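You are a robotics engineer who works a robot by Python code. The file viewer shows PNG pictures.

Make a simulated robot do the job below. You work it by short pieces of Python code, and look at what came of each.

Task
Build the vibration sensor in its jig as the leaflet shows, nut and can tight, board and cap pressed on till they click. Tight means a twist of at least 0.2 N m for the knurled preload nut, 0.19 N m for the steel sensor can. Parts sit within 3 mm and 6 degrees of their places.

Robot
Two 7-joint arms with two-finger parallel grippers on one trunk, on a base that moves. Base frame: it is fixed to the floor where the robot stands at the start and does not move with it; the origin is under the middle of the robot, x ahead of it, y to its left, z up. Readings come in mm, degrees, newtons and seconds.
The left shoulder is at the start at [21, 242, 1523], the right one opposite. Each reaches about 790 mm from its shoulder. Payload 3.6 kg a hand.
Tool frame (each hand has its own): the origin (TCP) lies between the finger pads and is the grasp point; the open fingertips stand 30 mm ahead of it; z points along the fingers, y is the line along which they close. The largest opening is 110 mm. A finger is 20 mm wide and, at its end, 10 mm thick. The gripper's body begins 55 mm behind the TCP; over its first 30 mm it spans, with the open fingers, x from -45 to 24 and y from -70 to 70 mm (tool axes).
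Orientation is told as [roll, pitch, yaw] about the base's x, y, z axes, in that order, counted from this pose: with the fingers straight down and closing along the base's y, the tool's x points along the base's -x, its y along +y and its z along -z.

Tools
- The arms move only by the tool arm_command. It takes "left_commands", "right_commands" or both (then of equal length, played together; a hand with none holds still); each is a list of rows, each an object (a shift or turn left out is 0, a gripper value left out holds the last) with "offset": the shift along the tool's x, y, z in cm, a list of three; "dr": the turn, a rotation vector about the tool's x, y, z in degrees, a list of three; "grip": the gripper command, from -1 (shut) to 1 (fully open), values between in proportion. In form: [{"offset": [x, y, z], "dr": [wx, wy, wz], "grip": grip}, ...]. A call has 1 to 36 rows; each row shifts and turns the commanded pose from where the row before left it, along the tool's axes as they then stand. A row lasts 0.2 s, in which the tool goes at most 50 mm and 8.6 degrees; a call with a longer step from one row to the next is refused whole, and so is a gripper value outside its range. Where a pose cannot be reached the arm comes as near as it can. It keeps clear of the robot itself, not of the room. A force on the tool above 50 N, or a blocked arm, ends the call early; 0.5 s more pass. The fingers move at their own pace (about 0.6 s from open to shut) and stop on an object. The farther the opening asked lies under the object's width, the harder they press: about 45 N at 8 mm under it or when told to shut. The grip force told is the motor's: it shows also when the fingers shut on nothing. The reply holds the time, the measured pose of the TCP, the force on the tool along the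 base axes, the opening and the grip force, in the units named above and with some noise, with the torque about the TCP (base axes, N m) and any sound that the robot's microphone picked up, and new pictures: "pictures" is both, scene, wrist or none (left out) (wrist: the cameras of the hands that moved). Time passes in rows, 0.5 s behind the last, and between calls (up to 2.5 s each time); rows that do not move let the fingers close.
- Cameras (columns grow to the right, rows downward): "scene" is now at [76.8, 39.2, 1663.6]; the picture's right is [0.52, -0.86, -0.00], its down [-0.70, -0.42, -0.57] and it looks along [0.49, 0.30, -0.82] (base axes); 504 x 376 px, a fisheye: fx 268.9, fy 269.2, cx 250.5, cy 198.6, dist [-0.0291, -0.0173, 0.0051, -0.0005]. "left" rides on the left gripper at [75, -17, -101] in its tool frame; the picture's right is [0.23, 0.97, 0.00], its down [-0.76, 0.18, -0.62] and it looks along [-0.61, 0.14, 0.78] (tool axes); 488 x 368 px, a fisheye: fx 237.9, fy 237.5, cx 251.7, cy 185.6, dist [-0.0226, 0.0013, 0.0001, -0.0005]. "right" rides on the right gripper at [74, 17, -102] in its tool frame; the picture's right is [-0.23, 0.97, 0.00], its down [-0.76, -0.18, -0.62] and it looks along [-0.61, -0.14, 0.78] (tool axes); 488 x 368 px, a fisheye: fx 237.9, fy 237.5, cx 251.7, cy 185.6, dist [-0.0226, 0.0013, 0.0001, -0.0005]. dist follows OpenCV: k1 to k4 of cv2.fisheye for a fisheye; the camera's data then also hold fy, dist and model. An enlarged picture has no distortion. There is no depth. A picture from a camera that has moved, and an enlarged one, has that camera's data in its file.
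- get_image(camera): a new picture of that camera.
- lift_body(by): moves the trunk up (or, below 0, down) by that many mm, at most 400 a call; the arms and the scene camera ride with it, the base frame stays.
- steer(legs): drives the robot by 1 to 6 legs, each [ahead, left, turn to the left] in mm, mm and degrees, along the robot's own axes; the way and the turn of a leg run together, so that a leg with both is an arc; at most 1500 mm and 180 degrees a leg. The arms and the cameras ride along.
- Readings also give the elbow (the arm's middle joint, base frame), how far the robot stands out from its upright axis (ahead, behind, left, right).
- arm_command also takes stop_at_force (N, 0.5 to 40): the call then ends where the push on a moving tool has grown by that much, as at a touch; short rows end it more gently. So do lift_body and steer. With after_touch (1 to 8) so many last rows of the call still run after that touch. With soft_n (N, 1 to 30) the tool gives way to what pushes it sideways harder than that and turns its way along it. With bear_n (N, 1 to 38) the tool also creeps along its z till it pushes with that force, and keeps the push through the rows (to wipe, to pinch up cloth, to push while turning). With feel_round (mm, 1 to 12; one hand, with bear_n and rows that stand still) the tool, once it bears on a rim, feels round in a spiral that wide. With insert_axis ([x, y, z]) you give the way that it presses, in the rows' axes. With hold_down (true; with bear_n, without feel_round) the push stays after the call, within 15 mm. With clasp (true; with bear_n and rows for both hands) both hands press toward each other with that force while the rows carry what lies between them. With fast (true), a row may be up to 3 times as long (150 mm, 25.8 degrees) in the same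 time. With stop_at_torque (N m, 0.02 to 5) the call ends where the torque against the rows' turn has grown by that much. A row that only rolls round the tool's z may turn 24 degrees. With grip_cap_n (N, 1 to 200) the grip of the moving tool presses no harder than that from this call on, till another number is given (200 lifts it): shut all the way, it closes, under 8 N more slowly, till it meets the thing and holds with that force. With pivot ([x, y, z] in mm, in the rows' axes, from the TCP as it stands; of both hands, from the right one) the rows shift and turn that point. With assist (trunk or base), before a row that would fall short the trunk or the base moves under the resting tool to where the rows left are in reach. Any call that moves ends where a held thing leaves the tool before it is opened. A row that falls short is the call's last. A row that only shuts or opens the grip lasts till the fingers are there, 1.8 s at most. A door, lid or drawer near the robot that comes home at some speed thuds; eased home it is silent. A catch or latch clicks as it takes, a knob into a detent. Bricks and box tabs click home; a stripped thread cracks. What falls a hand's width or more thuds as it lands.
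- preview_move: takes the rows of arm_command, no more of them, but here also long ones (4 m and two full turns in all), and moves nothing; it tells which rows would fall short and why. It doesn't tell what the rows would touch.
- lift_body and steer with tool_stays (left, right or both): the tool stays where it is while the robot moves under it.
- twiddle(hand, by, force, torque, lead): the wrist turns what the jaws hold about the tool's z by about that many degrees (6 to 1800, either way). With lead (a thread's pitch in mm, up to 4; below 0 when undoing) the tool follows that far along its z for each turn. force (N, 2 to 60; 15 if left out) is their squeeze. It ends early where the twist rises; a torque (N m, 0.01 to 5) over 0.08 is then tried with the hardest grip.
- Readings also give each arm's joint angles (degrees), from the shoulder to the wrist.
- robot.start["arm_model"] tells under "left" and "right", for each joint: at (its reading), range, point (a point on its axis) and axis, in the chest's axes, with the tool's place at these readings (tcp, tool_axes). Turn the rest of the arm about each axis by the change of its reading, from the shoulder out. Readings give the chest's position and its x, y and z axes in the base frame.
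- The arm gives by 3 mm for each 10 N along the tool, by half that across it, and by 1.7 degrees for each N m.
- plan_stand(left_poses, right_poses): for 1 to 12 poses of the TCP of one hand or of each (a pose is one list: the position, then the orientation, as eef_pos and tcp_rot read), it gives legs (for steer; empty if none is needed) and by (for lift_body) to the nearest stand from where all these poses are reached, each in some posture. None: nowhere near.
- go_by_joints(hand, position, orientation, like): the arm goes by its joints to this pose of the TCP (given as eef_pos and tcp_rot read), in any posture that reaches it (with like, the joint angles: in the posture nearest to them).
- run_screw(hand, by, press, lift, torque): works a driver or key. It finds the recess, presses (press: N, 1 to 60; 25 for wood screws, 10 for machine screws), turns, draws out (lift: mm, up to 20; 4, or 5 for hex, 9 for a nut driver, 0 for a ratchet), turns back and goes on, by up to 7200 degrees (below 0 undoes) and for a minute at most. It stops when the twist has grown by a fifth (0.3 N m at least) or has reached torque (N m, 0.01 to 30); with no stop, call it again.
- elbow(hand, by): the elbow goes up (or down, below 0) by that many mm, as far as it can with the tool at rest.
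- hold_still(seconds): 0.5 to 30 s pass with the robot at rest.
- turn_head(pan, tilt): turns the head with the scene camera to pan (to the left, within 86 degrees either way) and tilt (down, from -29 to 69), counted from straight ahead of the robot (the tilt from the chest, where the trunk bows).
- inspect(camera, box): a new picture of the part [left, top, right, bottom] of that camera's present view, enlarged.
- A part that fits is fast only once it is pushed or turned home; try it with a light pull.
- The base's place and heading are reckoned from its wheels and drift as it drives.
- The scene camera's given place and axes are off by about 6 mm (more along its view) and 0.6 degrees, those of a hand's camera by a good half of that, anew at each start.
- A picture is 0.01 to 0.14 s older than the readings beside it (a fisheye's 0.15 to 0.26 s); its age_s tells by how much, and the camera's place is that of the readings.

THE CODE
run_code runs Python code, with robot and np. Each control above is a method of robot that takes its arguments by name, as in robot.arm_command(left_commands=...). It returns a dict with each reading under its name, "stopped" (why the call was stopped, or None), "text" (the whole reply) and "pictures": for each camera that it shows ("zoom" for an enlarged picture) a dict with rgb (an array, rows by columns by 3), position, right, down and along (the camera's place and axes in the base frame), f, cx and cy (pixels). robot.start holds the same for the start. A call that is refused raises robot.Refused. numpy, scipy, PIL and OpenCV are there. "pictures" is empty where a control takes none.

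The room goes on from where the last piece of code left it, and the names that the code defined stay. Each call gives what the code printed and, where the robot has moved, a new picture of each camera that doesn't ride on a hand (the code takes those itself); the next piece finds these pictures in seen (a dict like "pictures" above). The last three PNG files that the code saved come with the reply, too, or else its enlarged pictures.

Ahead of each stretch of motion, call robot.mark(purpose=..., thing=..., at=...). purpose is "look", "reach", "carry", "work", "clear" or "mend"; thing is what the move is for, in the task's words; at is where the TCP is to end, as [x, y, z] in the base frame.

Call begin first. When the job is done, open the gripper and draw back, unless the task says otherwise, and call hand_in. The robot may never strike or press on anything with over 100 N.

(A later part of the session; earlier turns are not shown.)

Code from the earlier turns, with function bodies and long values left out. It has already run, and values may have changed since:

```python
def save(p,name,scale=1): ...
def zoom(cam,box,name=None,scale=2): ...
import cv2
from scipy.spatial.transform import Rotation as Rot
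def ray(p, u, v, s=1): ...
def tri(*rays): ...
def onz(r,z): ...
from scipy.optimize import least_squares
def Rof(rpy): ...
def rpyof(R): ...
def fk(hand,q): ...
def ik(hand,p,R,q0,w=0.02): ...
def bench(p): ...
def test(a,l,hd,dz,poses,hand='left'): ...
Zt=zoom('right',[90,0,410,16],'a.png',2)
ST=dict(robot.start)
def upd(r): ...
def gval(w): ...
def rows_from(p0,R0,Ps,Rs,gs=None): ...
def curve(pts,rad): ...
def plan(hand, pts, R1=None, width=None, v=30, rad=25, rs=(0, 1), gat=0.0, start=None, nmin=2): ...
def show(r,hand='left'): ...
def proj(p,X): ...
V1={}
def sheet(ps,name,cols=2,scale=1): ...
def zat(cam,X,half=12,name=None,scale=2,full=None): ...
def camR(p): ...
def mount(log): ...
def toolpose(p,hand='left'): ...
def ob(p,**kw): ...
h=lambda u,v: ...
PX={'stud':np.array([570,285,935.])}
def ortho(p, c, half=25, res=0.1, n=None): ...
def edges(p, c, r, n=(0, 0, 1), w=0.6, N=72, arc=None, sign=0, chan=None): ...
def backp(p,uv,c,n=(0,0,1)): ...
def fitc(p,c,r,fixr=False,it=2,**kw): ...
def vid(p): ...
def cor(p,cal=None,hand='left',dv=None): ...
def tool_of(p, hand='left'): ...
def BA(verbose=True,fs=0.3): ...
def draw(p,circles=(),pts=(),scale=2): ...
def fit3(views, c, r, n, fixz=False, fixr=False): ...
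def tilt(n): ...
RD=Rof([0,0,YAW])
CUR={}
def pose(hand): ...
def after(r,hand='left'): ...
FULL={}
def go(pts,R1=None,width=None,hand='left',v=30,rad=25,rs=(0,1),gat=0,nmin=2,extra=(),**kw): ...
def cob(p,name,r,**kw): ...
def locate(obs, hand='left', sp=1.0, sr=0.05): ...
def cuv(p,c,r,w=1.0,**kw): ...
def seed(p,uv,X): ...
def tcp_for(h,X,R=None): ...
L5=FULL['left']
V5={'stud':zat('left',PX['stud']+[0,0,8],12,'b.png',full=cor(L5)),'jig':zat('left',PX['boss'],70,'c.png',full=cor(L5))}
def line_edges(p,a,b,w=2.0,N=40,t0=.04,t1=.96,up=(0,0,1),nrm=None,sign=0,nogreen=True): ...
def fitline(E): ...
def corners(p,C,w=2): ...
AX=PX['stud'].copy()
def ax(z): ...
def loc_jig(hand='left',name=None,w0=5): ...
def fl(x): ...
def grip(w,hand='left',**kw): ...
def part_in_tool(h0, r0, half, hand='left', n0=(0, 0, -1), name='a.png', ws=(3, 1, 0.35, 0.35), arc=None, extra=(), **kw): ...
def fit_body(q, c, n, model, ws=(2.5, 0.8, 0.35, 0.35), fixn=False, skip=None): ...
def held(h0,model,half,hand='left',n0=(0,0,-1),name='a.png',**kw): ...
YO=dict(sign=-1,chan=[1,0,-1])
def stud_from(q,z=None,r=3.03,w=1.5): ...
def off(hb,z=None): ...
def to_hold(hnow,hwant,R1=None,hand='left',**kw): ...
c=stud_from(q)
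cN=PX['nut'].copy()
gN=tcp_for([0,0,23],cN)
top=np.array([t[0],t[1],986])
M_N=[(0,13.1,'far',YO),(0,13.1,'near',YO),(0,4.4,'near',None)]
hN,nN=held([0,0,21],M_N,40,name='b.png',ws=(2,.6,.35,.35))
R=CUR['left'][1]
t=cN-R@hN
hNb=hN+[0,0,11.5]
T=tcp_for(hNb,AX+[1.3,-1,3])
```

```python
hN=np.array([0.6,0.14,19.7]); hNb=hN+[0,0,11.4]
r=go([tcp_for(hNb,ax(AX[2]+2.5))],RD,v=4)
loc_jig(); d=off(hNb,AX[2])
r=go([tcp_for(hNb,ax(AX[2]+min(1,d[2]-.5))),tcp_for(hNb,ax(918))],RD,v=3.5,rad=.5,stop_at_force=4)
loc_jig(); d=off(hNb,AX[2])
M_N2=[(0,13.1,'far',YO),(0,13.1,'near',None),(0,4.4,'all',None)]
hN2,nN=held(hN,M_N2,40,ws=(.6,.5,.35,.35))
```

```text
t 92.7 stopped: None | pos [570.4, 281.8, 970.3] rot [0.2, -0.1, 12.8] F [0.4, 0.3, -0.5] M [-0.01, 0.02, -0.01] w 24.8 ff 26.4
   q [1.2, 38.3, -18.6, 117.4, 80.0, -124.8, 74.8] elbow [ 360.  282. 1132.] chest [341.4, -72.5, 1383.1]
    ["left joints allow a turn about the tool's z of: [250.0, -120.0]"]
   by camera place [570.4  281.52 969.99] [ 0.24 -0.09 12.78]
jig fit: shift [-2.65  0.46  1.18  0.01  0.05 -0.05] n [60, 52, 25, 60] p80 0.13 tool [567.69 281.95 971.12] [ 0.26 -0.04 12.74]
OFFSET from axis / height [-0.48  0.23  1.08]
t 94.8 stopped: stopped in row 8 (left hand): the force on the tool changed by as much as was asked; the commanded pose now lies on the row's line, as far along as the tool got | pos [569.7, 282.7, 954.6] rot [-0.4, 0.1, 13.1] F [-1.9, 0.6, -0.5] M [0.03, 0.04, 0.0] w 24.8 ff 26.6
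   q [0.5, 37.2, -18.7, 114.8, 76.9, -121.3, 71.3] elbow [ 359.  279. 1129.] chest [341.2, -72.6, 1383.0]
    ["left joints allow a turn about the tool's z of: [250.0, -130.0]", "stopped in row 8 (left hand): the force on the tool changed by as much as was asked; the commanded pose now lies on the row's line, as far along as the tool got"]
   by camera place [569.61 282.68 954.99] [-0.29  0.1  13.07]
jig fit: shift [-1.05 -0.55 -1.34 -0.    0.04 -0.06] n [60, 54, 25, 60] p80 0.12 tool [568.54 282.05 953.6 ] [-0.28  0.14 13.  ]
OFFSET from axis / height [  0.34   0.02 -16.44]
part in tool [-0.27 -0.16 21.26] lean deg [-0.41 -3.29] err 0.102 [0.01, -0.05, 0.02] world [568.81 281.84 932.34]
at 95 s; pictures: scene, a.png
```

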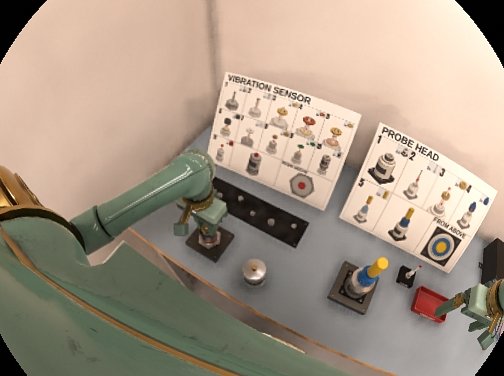

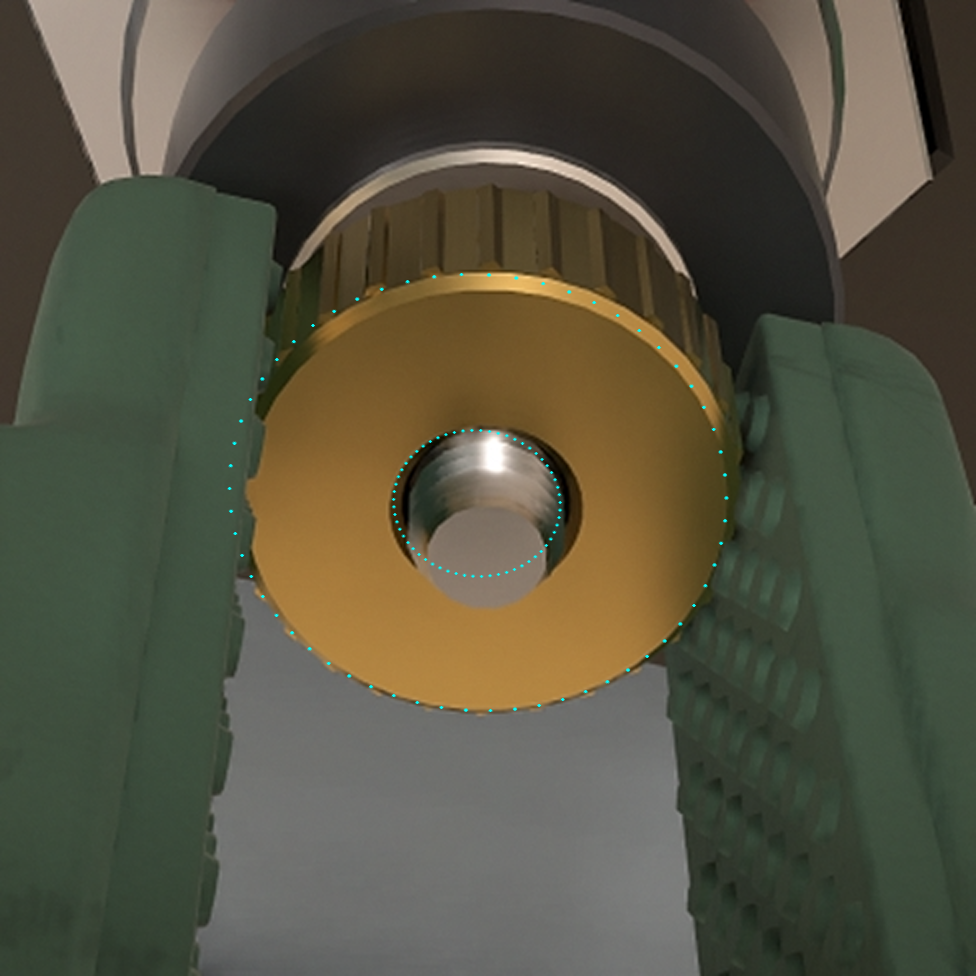

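```python
robot.mark(purpose='work',thing='knurled preload nut',at=fl(tcp_for(hNb,ax(917.7))))
r=after(robot.twiddle(hand='left',by=360,force=15,torque=0.27,lead=1.25)); print(r['text'][-600:])
save(FULL['left'],'a.png',2)
```

```text
t 106.9 stopped: None | pos [568.3, 282.7, 954.2] rot [0.2, 0.3, -167.4] F [-0.3, -0.2, -0.1] M [0.02, -0.01, 0.0] w 39.4 ff 0.1
   q [22.3, 58.2, -54.0, 115.3, 78.4, -94.7, -102.2] elbow [ 418.  349. 1215.] chest [341.8, -72.5, 1382.8]
    ['left_mean force: [-0.23, -0.6, -0.8]', 'right_mean force: [-0.28, 0.34, 0.24]', 'fingers rolled: 360.0', 'strokes: 3']
   by camera place [567.23 282.37 954.47] [   0.23    0.31 -167.48]
rot: [-0.1, 0.1, 12.8]
right_force: [-1.1, 0.7, 0.1]
right_mean force: [-0.28, 0.34, 0.24]
right_moment: [-0.01, 0.01, 0.03]
right_grip_width: 109.9
right_finger_force: 0.0
right_joint angles: [76.5, 73.9, -96.6, 124.3, -132.1, 89.5, -153.7]
right_elbow: [586.4, -563.3, 1350.2]
trunk travel left (down, up): [-497.0, 267.0]
robot x, y, heading: [330.4, -74.2, 12.9]
stands out: [412.0, 299.0, 570.0, 601.0]
chest position: [341.8, -72.5, 1382.8]
chest axes: [[0.9745, 0.2223, -0.0295], [-0.2224, 0.975, 0.0001], [0.0288, 0.0065, 0.9996]]
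head pan, tilt: [31.2, 55.1]
fingers rolled: 360.0
strokes: 3
at 107 s; pictures: scene, a.png
```

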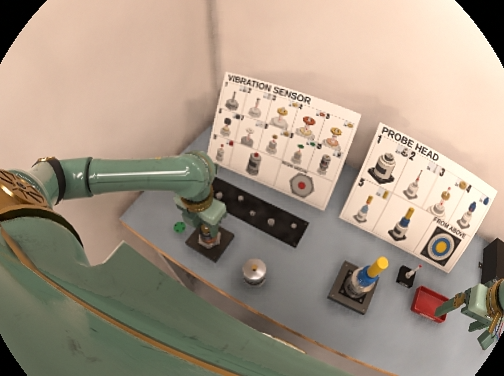

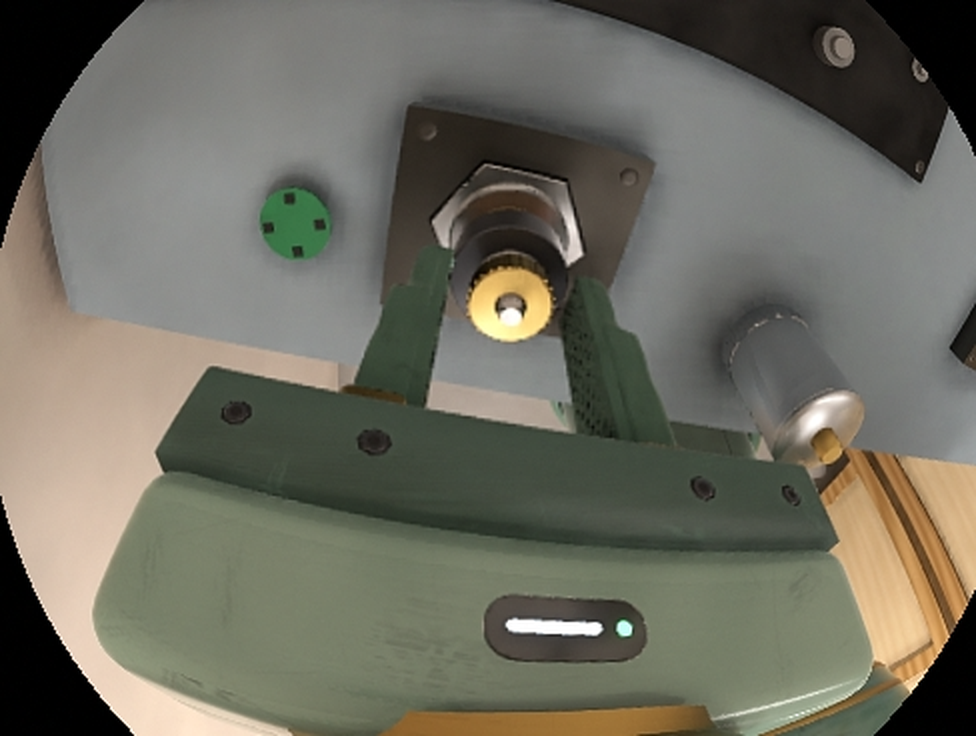

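```python
p=loc_jig(name='b.png'); L7=FULL['left']
q=cor(zat('left',ax(933),36,full=cor(L7))); c=stud_from(q,w=2)
def nut_z(q,c):
    t,R=tool_of(FULL['left']); best=[]
    for z in np.arange(927,936,.25):
        cc=np.array([c[0],c[1],z]); d=q['position']-cc; az=np.degrees(np.arctan2(d[1],d[0]))
        e=fitc(q,cc,13.1,fixr=True,w=2.5,arc=[az+110,az+250],it=1,**YO)[0]-cc; best.append((abs(e@d)/np.linalg.norm(d[:2]),z,e))
    b=min(best,key=lambda x:x[0]); print('nut top edge z',b[1],b[2]); return b[1]
z=nut_z(q,c)
save(draw(q,[(c,3.03),([c[0],c[1],z],13.1)]),'a.png')
V7={'board':zat('left',[531,373,866],22,full=cor(L7)),'can':zoom('left',[355,148,440,238])}
sheet([V7['board'],V7['can'],V5['cantop']],'c.png',cols=3)
```

```text
jig fit: shift [ 0.8   0.32 -2.05  0.05 -0.02 -0.07] n [33, 60, 59, 43] p80 0.21 tool [568.01 282.86 952.37] [   0.19    0.33 -167.55]
stud top [567.46 282.13 938.94] 3.03 0.019
nut top edge z 932.25 [-0.16  0.15  0.  ]
at 107 s; pictures: b.png, a.png, c.png
```

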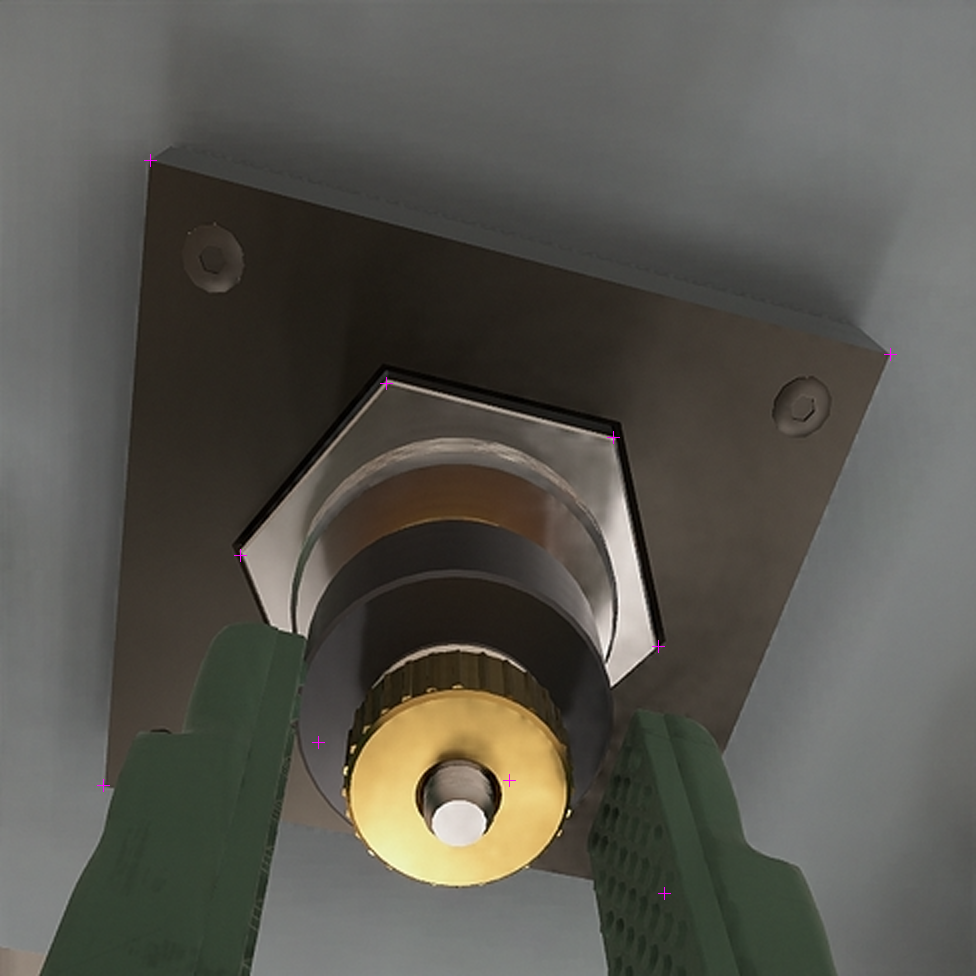

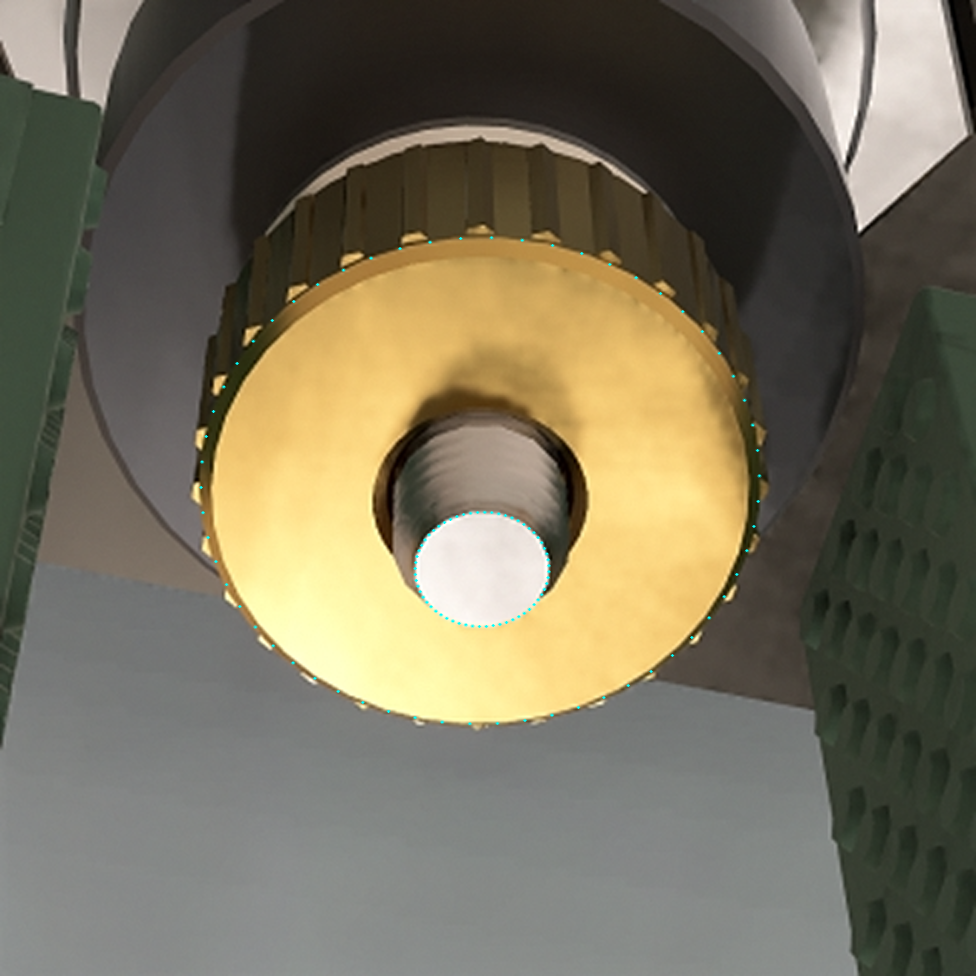

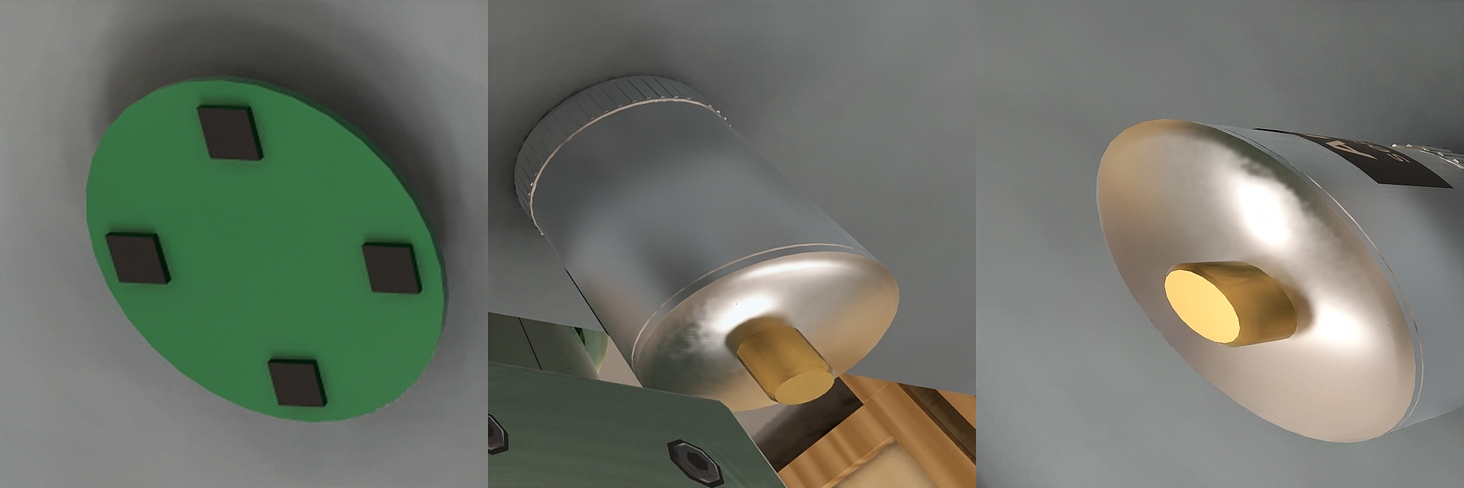

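```python
r=after(robot.twiddle(hand='left',by=1320,force=15,torque=0.27,lead=1.25))
save(FULL['left'],'b.png',2)
p=loc_jig(); q=cor(zat('left',ax(931),36,full=cor(FULL['left']))); c=stud_from(q,w=2); z=nut_z(q,c)
save(draw(q,[(c,3.03),([c[0],c[1],z],13.1)]),'a.png')
```

```text
t 163.0 stopped: the twist at the wrist rose to the torque asked for | pos [567.4, 281.6, 950.3] rot [0.0, -0.6, -46.8] F [-0.4, -0.6, 0.8] M [0.0, 0.02, 0.02] w 39.5 ff 0.3
   q [29.2, 60.3, -63.4, 114.6, 77.8, -88.8, 18.6] elbow [ 426.  356. 1228.] chest [341.4, -72.5, 1382.8]
    ['left_mean force: [-0.36, 0.07, 0.78]', 'right_mean force: [-0.03, -0.17, 0.05]', 'fingers rolled: 1137.0', 'strokes: 9']
   by camera place [568.01 281.81 949.69] [  0.12  -0.65 -46.81]
jig fit: shift [-1.19  1.96 -1.43 -0.13  0.02 -0.18] n [60, 60, 46, 42] p80 0.15 tool [566.65 283.31 948.34] [  0.02  -0.73 -46.99]
stud top [567.48 282.42 938.94] 3.03 0.018
nut top edge z 934.75 [-1.01 -1.53  0.  ]
at 163 s; pictures: scene, b.png, a.png
```

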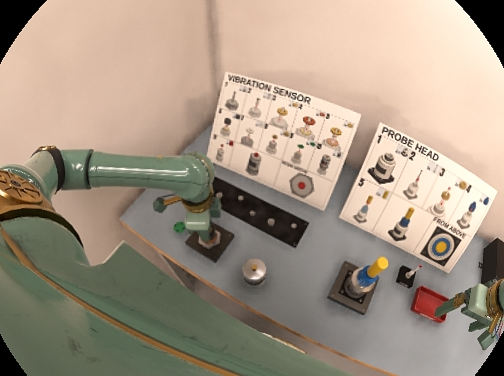

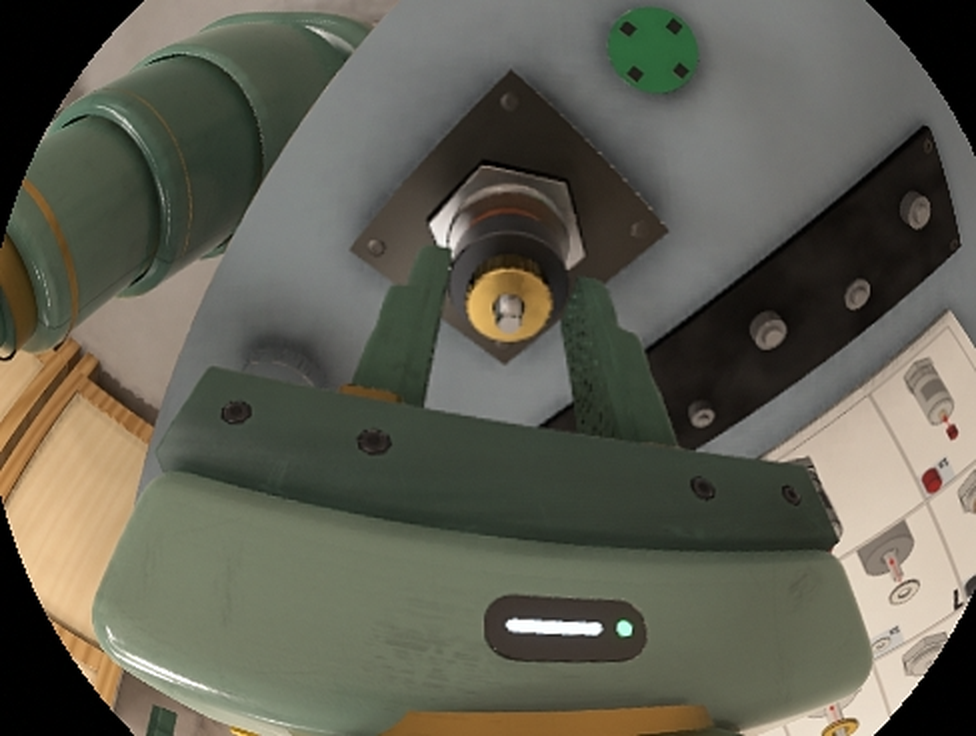

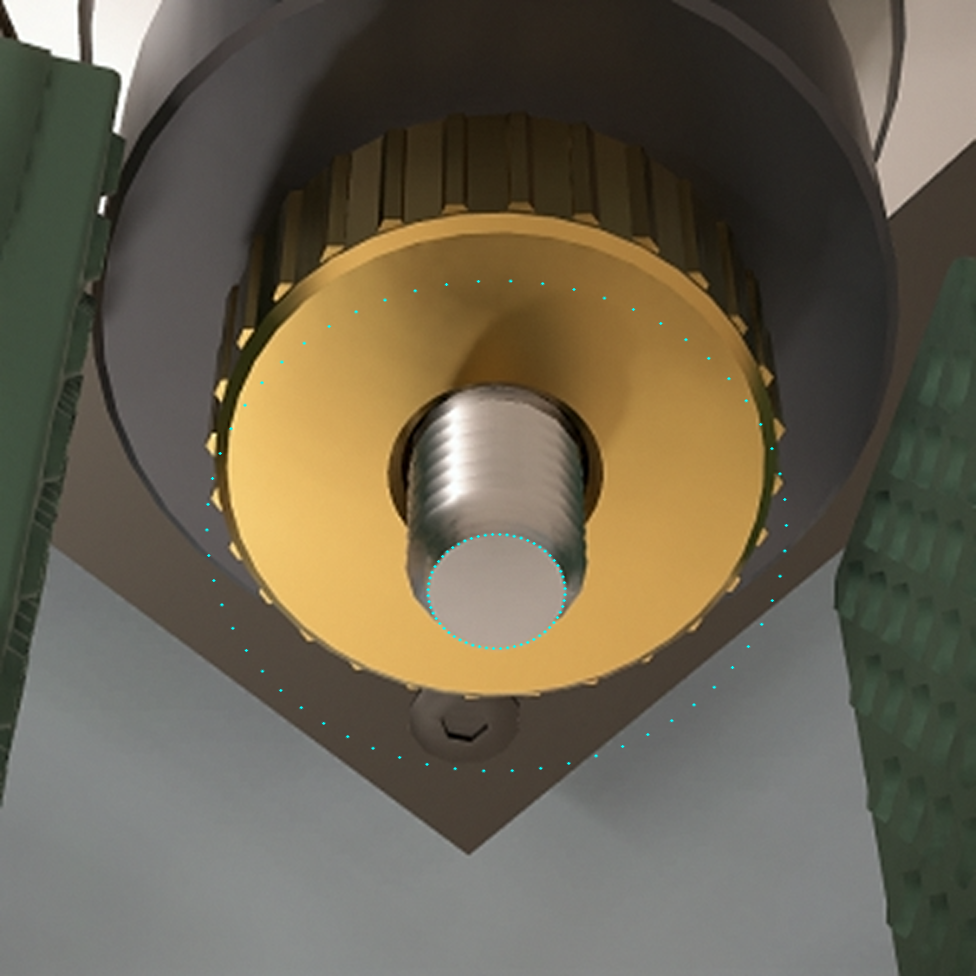

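```python
AX[:2]=c[:2]
print(fit_body(q,ax(928.6),[0,0,1],[(0,13.1,'far',YO),(0,13.1,'near',YO)],fixn=True,ws=(.9,.6,.35)))
L8=FULL['left']; V8={'board':zat('left',[531,373,866],22,full=cor(L8))}
GR=dict(sign=-1,chan=[-1,2,-1])
for V in(V1,V5,V7,V8):
    qq=cor(V['board']); d=qq['position']-[531,373,865]; az=np.degrees(np.arctan2(d[1],d[0]))
    print(round(az),[ (z,fitc(qq,[531,373,z],18.15,fixr=True,w=1.5,arc=[az+100,az+260],**GR)[0][:2]) for z in(865,866)], 'near',[ (z,fitc(qq,[531,373,z],18.15,fixr=True,w=1.5,arc=[az-70,az+70],**GR)[0][:2]) for z in(863,864)])
print('can tip',tri(ray(cor(V7['can']),318,387),ray(cor(V5['cantop']),226.5,306.5)))
S3=robot.get_image(camera='scene')['pictures']['scene']
zoom('scene',[283,140,343,180],'a.png',2)
print('bench top',[ (z,onz(ray(cor(V5['jig']),221,117,2),z)-PX['jigNR']) for z in(856,858,860)])
```

```text
(array([567.76, 282.26, 927.93]), array([0., 0., 1.]), 0.0295875384279487, [-0.02, 0.0])
-65 [(865, array([530.84, 373.01])), (866, array([530.99, 372.72]))] near [(863, array([530.73, 373.27])), (864, array([530.8 , 373.07]))]
-105 [(865, array([531.13, 373.32])), (866, array([530.96, 372.68]))] near [(863, array([531.43, 374.16])), (864, array([531.12, 373.67]))]
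-29 [(865, array([530.71, 373.18])), (866, array([531.35, 372.83]))] near [(863, array([529.95, 373.6 ])), (864, array([530.39, 373.37]))]
-120 [(865, array([531.13, 373.31])), (866, array([530.92, 372.95]))] near [(863, array([531.16, 373.54])), (864, array([531.09, 373.36]))]
can tip (array([573.06, 119.99, 944.32]), [0.2, 0.2])
bench top [(856, array([ -0.02,   0.02, -15.62])), (858, array([ -0.32,   0.24, -13.62])), (860, array([ -0.61,   0.46, -11.62]))]
at 163 s; pictures: a.png
```

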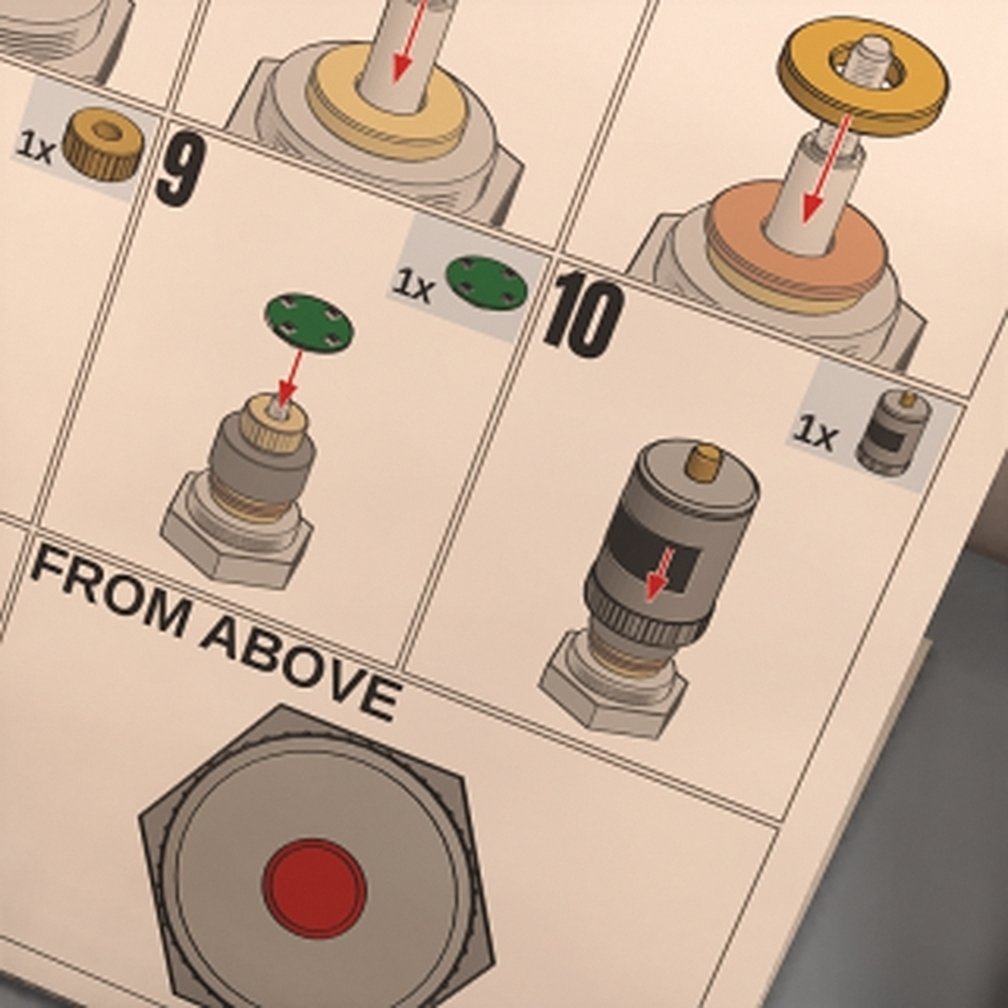

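```python
def chest(): return np.array(ST['chest position']),np.array(ST['chest axes']).T
def sim(hand,q,poses_):
    C,Rc=chest()
    for p,R in poses_:
        P0,R0,_=fk(hand,q); P1=Rc.T@(np.array(p)-C); R1=Rc.T@R; rv=Rot.from_matrix(R0.T@R1).as_rotvec()
        for u in np.linspace(0,1,6)[1:]: q,e=ik(hand,P0+u*(P1-P0),R0@Rot.from_rotvec(rv*u).as_matrix(),q)
        print(np.round(p),np.round(q),round(e,1),'elbow',np.round(bench(Rc@fk(hand,q)[2][3]+C)))
    return q
for q in (np.array(ST['left_joint angles']),np.array([0.5,37.2,-18.7,114.8,76.9,-121.3,11.3]),np.array([-3,25,-8,114.8,70,-131.3,5.3])):
    sim('left',q,[(ax(950),Rof([0,0,-47])),(ax(980),Rof([0,0,-40])),([531,373,950],Rof([0,0,10])),([531,373,892],Rof([0,0,10])),([531,373,960],Rof([0,0,10])),(ax(990),Rof([0,0,0]))]); print()
print('bench left edge',[bench(onz(ray(cor(L7),u,v,2),856)) for u,v in[(72,311),(48,190)]])
print('wall at floor',[bench(onz(ray(cor(L5),u,v,2),0)) for u,v in[(664,45),(672,10)]],[bench(onz(ray(Zt,u,v,2),0)) for u,v in[(668,50),(728,540)]])
```

```text
[567. 282. 950.] [ 29.  60. -64. 114.  78. -90.  19.] 0.0 elbow [ 429.  354. 1231.]
[567. 282. 980.] [ 32.  62. -63. 119.  83. -94.  29.] 0.0 elbow [ 430.  361. 1244.]
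[531 373 950] [ 23.  73. -59. 111.  80. -75.  58.] 0.0 elbow [ 390.  388. 1282.]
[531 373 892] [ 20.  66. -61. 101.  74. -69.  53.] 0.0 elbow [ 395.  372. 1245.]
[531 373 960] [ 23.  74. -59. 112.  81. -76.  58.] 0.0 elbow [ 388.  390. 1288.]
[567. 282. 990.] [ 32.  63. -61. 120.  84. -96.  70.] 0.0 elbow [ 429.  363. 1247.]

[567. 282. 950.] [  -0.   37.  -19.  114.   75. -120.   10.] 0.0 elbow [ 355.  277. 1127.]
[567. 282. 980.] [   2.   39.  -18.  119.   83. -127.   24.] 0.0 elbow [ 362.  287. 1135.]
[531 373 950] [ -10.   39.    0.  111.   77. -116.   49.] 0.0 elbow [ 314.  294. 1140.]
[531 373 892] [  -9.   35.   -3.  101.   66. -104.   38.] 0.0 elbow [ 314.  273. 1124.]
[531 373 960] [ -10.   41.   -0.  112.   79. -117.   51.] 0.0 elbow [ 315.  301. 1146.]
[567. 282. 990.] [   1.   38.  -16.  120.   85. -132.   66.] 0.0 elbow [ 361.  282. 1131.]

[567. 282. 950.] [  -3.   25.   -8.  114.   72. -131.    5.] 0.0 elbow [ 338.  223. 1096.]
[567. 282. 980.] [  -2.   25.   -7.  119.   81. -141.   21.] 0.0 elbow [ 345.  228. 1098.]
[531 373 950] [  -8.   23.   12.  111.   72. -131.   42.] 0.0 elbow [ 315.  222. 1096.]
[531 373 892] [  -9.   22.    9.  101.   60. -114.   31.] 0.0 elbow [ 312.  216. 1094.]
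[531 373 960] [  -8.   24.   12.  112.   75. -133.   45.] 0.0 elbow [ 315.  229. 1099.]
[567. 282. 990.] [  -2.   21.   -3.  120.   85. -150.   63.] 0.0 elbow [ 346.  209. 1090.]

bench left edge [array([515.86, 440.06, 856.  ]), array([606.82, 439.23, 856.  ])]
wall at floor [array([409.98, 460.85,   0.  ]), array([318.66, 454.52,   0.  ])] [array([-108.49,  454.22,    0.  ]), array([524.52, 465.42,   0.  ])]
at 163 s; pictures: none, as the robot has not moved
```

```python
t,R=CUR['left']
robot.mark(purpose='clear',thing='knurled preload nut',at=fl(ax(980)))
r=go([ax(980)],Rof([0,0,-35]),width=47,v=16,rs=(.4,1))
cP=np.array([531.0,373.1,865.5]); RP=Rof([0,0,10.7]); gP=tcp_for([0,0,26],cP,RP)
robot.mark(purpose='reach',thing='board',at=fl(gP))
r=after(robot.elbow(hand='left',by=-110)); print(r['stands out'])
assert bench(np.array(r['left_elbow']))[1]<315
r=go([(ax(985)+gP)/2*[1,1,0]+[0,0,980],gP+[0,0,50],gP+[0,0,11]],RP,v=30,rad=25,rs=(0,.85)); print(r['stands out'])
M_P=[(0,18.15,'far',GR),(1.6,18.15,'near',GR)]
hP,nP=held([0,0,37],M_P,46,fixn=True,ws=(4,1,.35,.35))
```

```text
t 164.0 stopped: None | pos [568.0, 282.1, 982.3] rot [0.3, 0.2, -34.6] F [0.0, -0.2, 0.2] M [0.02, 0.01, 0.03] w 47.3 ff 0.0
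   q [31.8, 62.3, -62.4, 119.4, 82.8, -94.5, 34.8] elbow [ 428.  361. 1242.] chest [341.4, -72.5, 1382.8]
    ["left joints allow a turn about the tool's z of: [200.0, -140.0]"]
   by camera place [567.28 280.41 981.25] [  0.21   0.09 -34.8 ]
t 165.5 stopped: None | pos [567.8, 282.1, 982.1] rot [0.0, 0.0, -34.9] F [-0.1, -0.6, -0.4] M [0.02, -0.01, -0.04] w 47.3 ff 0.0
   q [1.9, 39.8, -18.8, 119.3, 83.3, -126.8, 29.9] elbow [ 362.  292. 1138.] chest [341.4, -72.5, 1382.8]
   by camera place [567.92 280.92 980.91] [  0.14   0.02 -34.98]
[385.0, 299.0, 511.0, 601.0]
t 167.6 stopped: None | pos [531.6, 373.5, 902.1] rot [-0.2, 0.2, 10.9] F [0.6, -0.9, -0.6] M [-0.01, 0.04, 0.0] w 47.3 ff 0.1
   q [-9.2, 36.9, -3.8, 102.4, 68.7, -105.5, 41.7] elbow [ 318.  283. 1131.] chest [341.3, -72.5, 1383.1]
    ["left joints allow a turn about the tool's z of: [220.0, -160.0]"]
   by camera place [532.12 373.54 901.3 ] [-0.02  0.23 10.88]
[385.0, 299.0, 498.0, 601.0]
part in tool [-1.04 -1.44 35.63] lean deg [ 0. -0.] err 0.023 [0.0, -0.01] world [533.28 372.28 865.67]
at 168 s; pictures: scene, a.png
```

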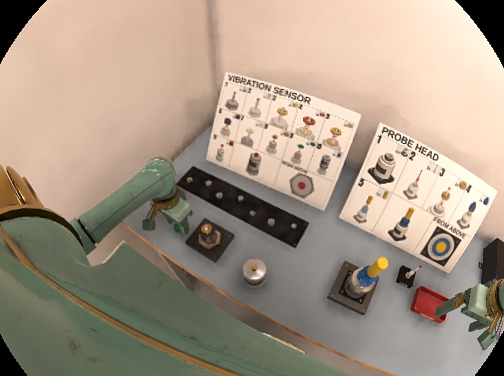

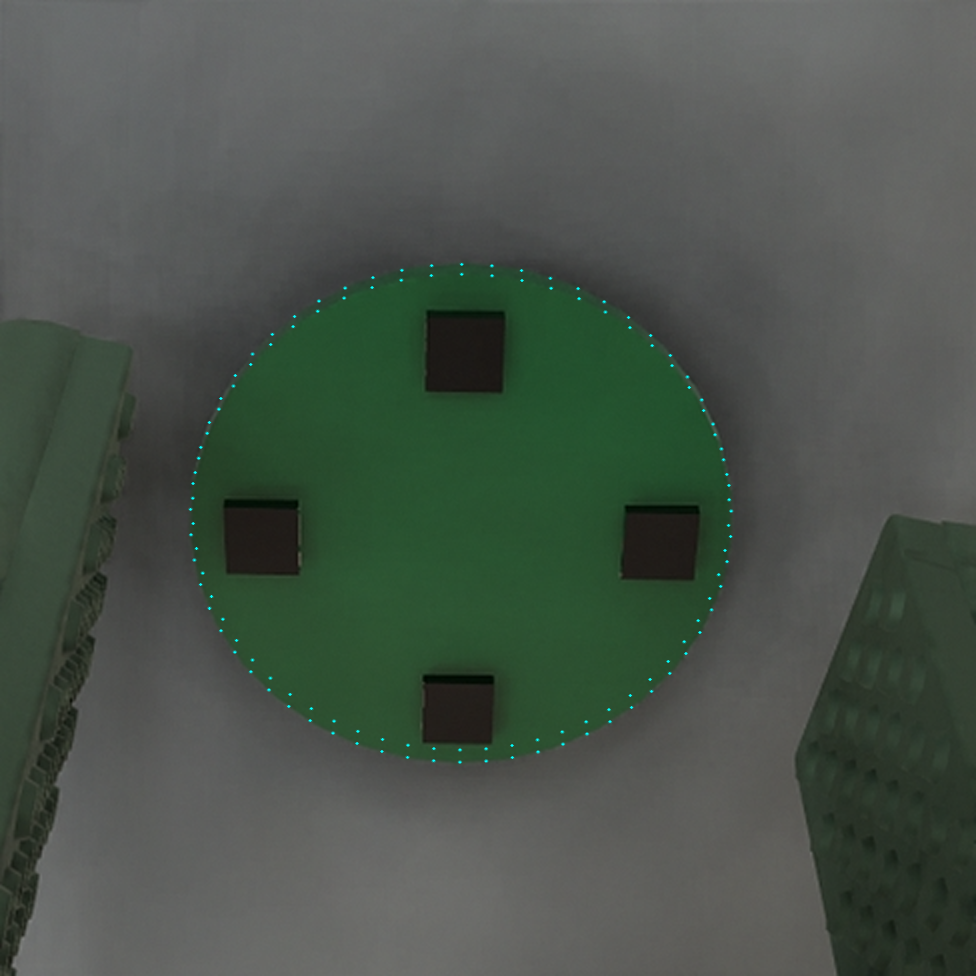

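```python
to_hold(hP,[0,0,26],RP,v=6)
hP,nP=held([0,0,26],M_P,46,fixn=True,name='b.png')
assert abs(hP[1])<2 and 22.5<hP[2]<28
grip(0,grip_cap_n=40)
M_P2=[(0,18.15,[120,240],GR),(1.6,18.15,[-55,55],GR)]
hP2,nP=held([hP[0],0,hP[2]],M_P2,46,fixn=True,ws=(2,.6,.35,.35))
```

```text
t 168.3 stopped: None | pos [532.0, 371.1, 893.2] rot [-0.2, 0.2, 10.8] F [-0.3, -0.8, -0.5] M [0.03, -0.03, 0.01] w 47.3 ff 0.1
   q [-8.6, 36.2, -4.5, 100.6, 67.2, -104.0, 40.5] elbow [ 318.  277. 1128.] chest [341.3, -72.5, 1383.1]
    ["left joints allow a turn about the tool's z of: [220.0, -160.0]"]
   by camera place [532.19 372.5  891.31] [ 0.01  0.3  10.67]
part in tool [-0.05 -0.35 28.34] lean deg [0. 0.] err 0.029 [0.0, -0.02] world [532.17 372.15 862.97]
Traceback (most recent call last):
  File "code69", line 4, in <module>
    assert abs(hP[1])<2 and 22.5<hP[2]<28
           ^^^^^^^^^^^^^^^^^^^^^^^^^^^^^^
AssertionError
at 168 s; pictures: scene, b.png
```

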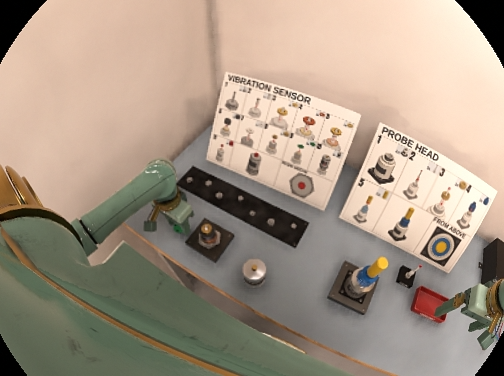

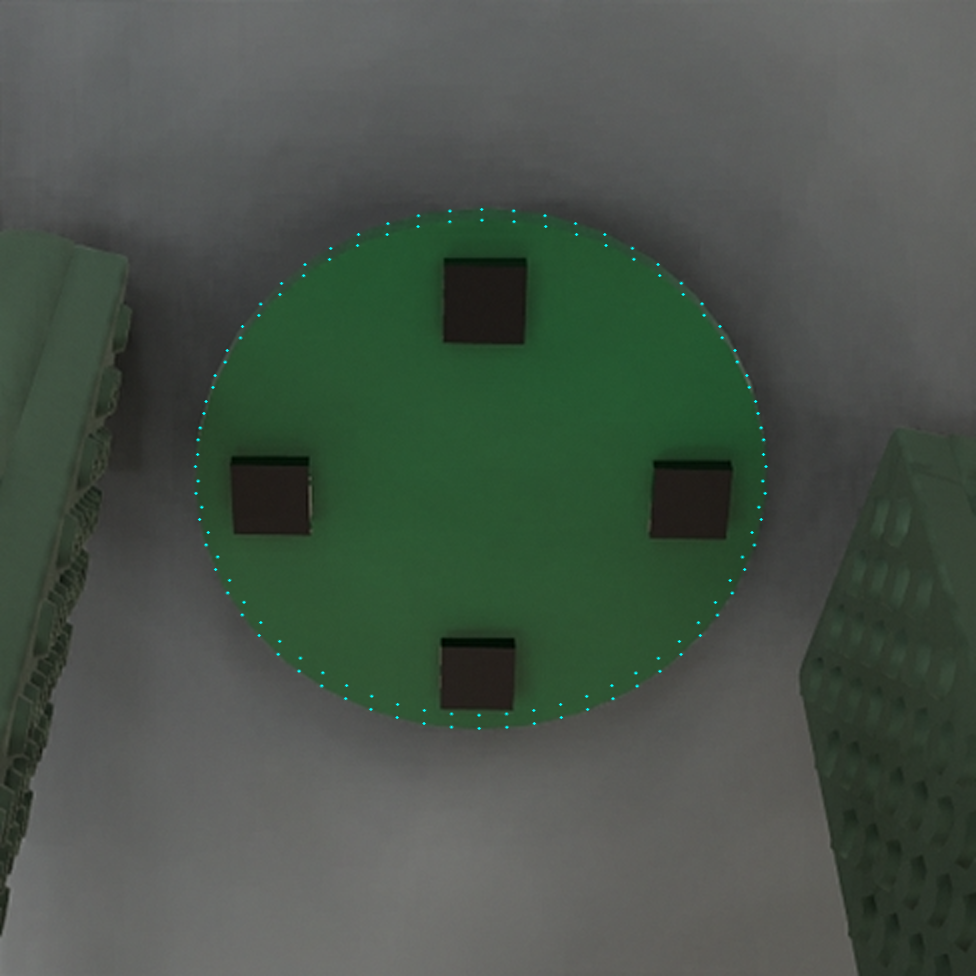

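```python
after(robot.arm_command(left_commands=[{'offset':[0,-0.04,0.25]},{'grip':-1}],grip_cap_n=40))
M_P2=[(0,18.15,[120,240],GR),(1.6,18.15,[-55,55],GR)]
hP,nP=held([0,0,25.5],M_P2,46,fixn=True,ws=(2.5,.6,.35,.35))
def chips(q,c,n=(0,0,1)):
    # centres of the four chips' outlines, in pixels
    im=q['rgb'].astype(float); m=(im[...,0]>im[...,1]*1.02).astype(np.uint8)
    mask=np.zeros_like(m); t=np.linspace(0,6.28,60); cv2.fillPoly(mask,[proj(q,c+17.6*np.stack([np.cos(t),np.sin(t),0*t],1)).astype(np.int32)],1)
    n_,lab,st,cen=cv2.connectedComponentsWithStats(m*mask); i=np.argsort(-st[1:,4])[:4]+1
    return cen[i],st[i,4]
t,R=tool_of(FULL['left']); q=cor(zat('left',t+R@hP,46,full=cor(FULL['left']))); QP0=q
cen,ar=chips(q,t+R@hP); X=backp(q,cen,t+R@hP+[0,0,1.2]); print((X-t)@R,((X-t)@R).mean(0),np.linalg.norm(X-X.mean(0),axis=1))
```

```text
t 169.2 stopped: None | pos [533.0, 371.3, 890.4] rot [0.1, 0.0, 10.8] F [0.0, 0.2, 1.0] M [-0.01, -0.01, 0.02] w 33.6 ff 39.1
   q [-8.9, 35.9, -4.7, 100.5, 66.3, -103.1, 40.1] elbow [ 319.  279. 1128.] chest [341.4, -72.5, 1383.1]
    ["left joints allow a turn about the tool's z of: [220.0, -160.0]"]
   by camera place [533.05 371.33 889.96] [ 0.17 -0.01 10.71]
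part in tool [-2.57  1.3  26.74] lean deg [0. 0.] err 0.088 [0.0, 0.0] world [535.32 373.17 863.23]
[[ 10.14  -1.53  25.53]
 [ -7.15 -12.37  25.5 ]
 [-16.7    3.97  25.54]
 [ -0.15  13.52  25.57]] [-3.47  0.9  25.53] [13.82 13.77 13.59 13.05]
at 169 s; pictures: scene, a.png
```

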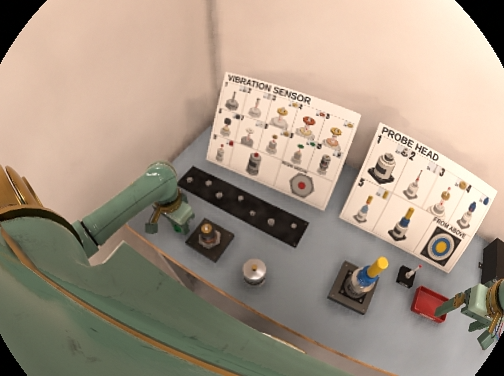

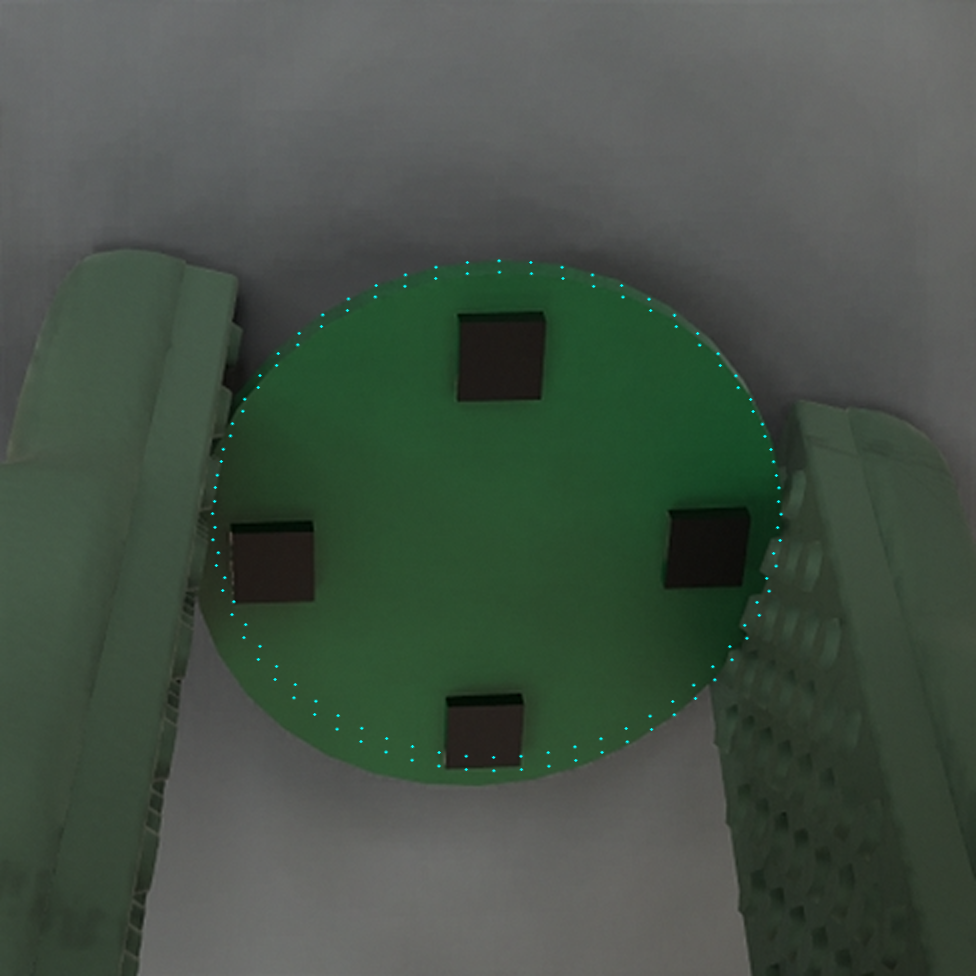

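```python
q=QP0
E=np.array([h(*p) for p in [(205,630),(250,703),(330,760),(420,783),(520,782),(620,752),(700,695)]]); 
q0=cor(zat('left',t+R@np.array([0,0,25.5]),46,full=cor(FULL['left'])))
E2=np.array([h(*p) for p in [(250,385),(330,305),(420,269),(510,260),(620,282),(710,338),(765,420)]])
def f(x):
    n=np.array([x[3],x[4],1]); n/=np.linalg.norm(n); c=x[:3]
    return np.r_[np.linalg.norm(backp(q0,E,c,n)-c,axis=1)-18.15,np.linalg.norm(backp(q0,E2,c-1.6*n,n)-(c-1.6*n),axis=1)-18.15]
s=least_squares(f,[*(t+R@[-1,0,25]),0,0]); n=np.array([s.x[3],s.x[4],1]); n/=np.linalg.norm(n); print(R.T@(s.x[:3]-t),np.degrees(R.T@n),s.fun)
hP,nP=held(R.T@(s.x[:3]-t),[(0,18.15,[115,235],GR),(1.6,18.15,[-65,65],GR)],46,n0=R.T@n,ws=(.7,.5,.35,.35))
```

```text
[ 0.47  0.12 19.83] [ -0.06   6.85 -56.89] [ 0.02  0.1   0.09 -0.15 -0.09  0.1   0.02 -0.3   0.2   0.12 -0.01 -0.09
 -0.03  0.02]
part in tool [-0.13  0.23 21.04] lean deg [0.23 6.45] err 0.021 [-0.0, -0.01] world [533.13 371.64 868.92]
at 169 s; pictures: a.png
```

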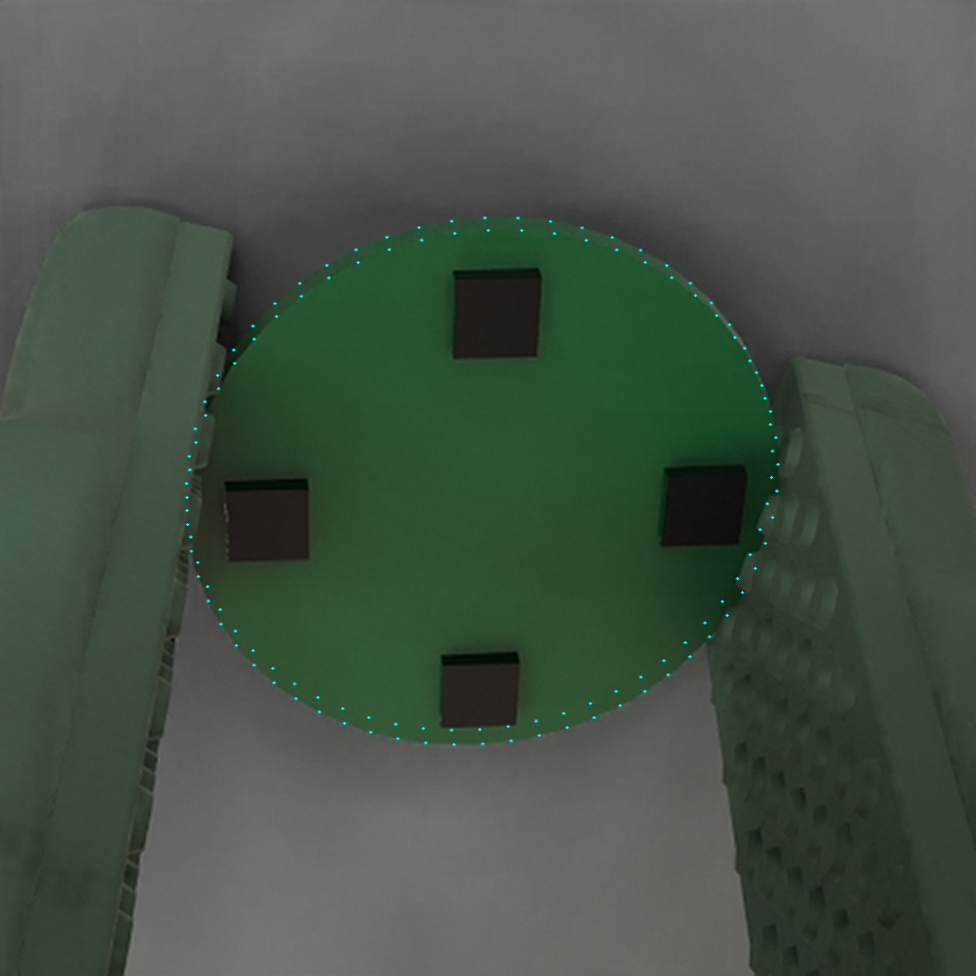

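```python
M_P3=[(0,18.15,[115,235],GR),(1.6,18.15,[-65,65],GR)]
after(robot.hold_still(seconds=1))
hP,nP=held(hP,M_P3,46,n0=nP,ws=(.9,.7,.5,.35,.35))
zat('scene',cP,12,'b.png')
```

```text
t 170.2 stopped: None | pos [532.9, 371.3, 890.4] rot [0.1, 0.0, 10.8] F [0.8, 0.1, 0.9] M [-0.01, -0.01, 0.05] w 33.6 ff 39.5
   q [-8.9, 35.9, -4.7, 100.5, 66.2, -103.0, 40.1] elbow [ 319.  279. 1128.] chest [341.4, -72.6, 1383.1]
    ['left_mean force: [0.39, 0.12, 0.92]', 'right_mean force: [0.01, -0.18, -0.13]']
   by camera place [532.96 371.36 889.97] [ 0.16 -0.02 10.74]
part in tool [-0.18  0.24 21.14] lean deg [0.32 6.5 ] err 0.023 [-0.0, -0.0] world [533.09 371.68 868.84]
at 170 s; pictures: scene, a.png, b.png
```

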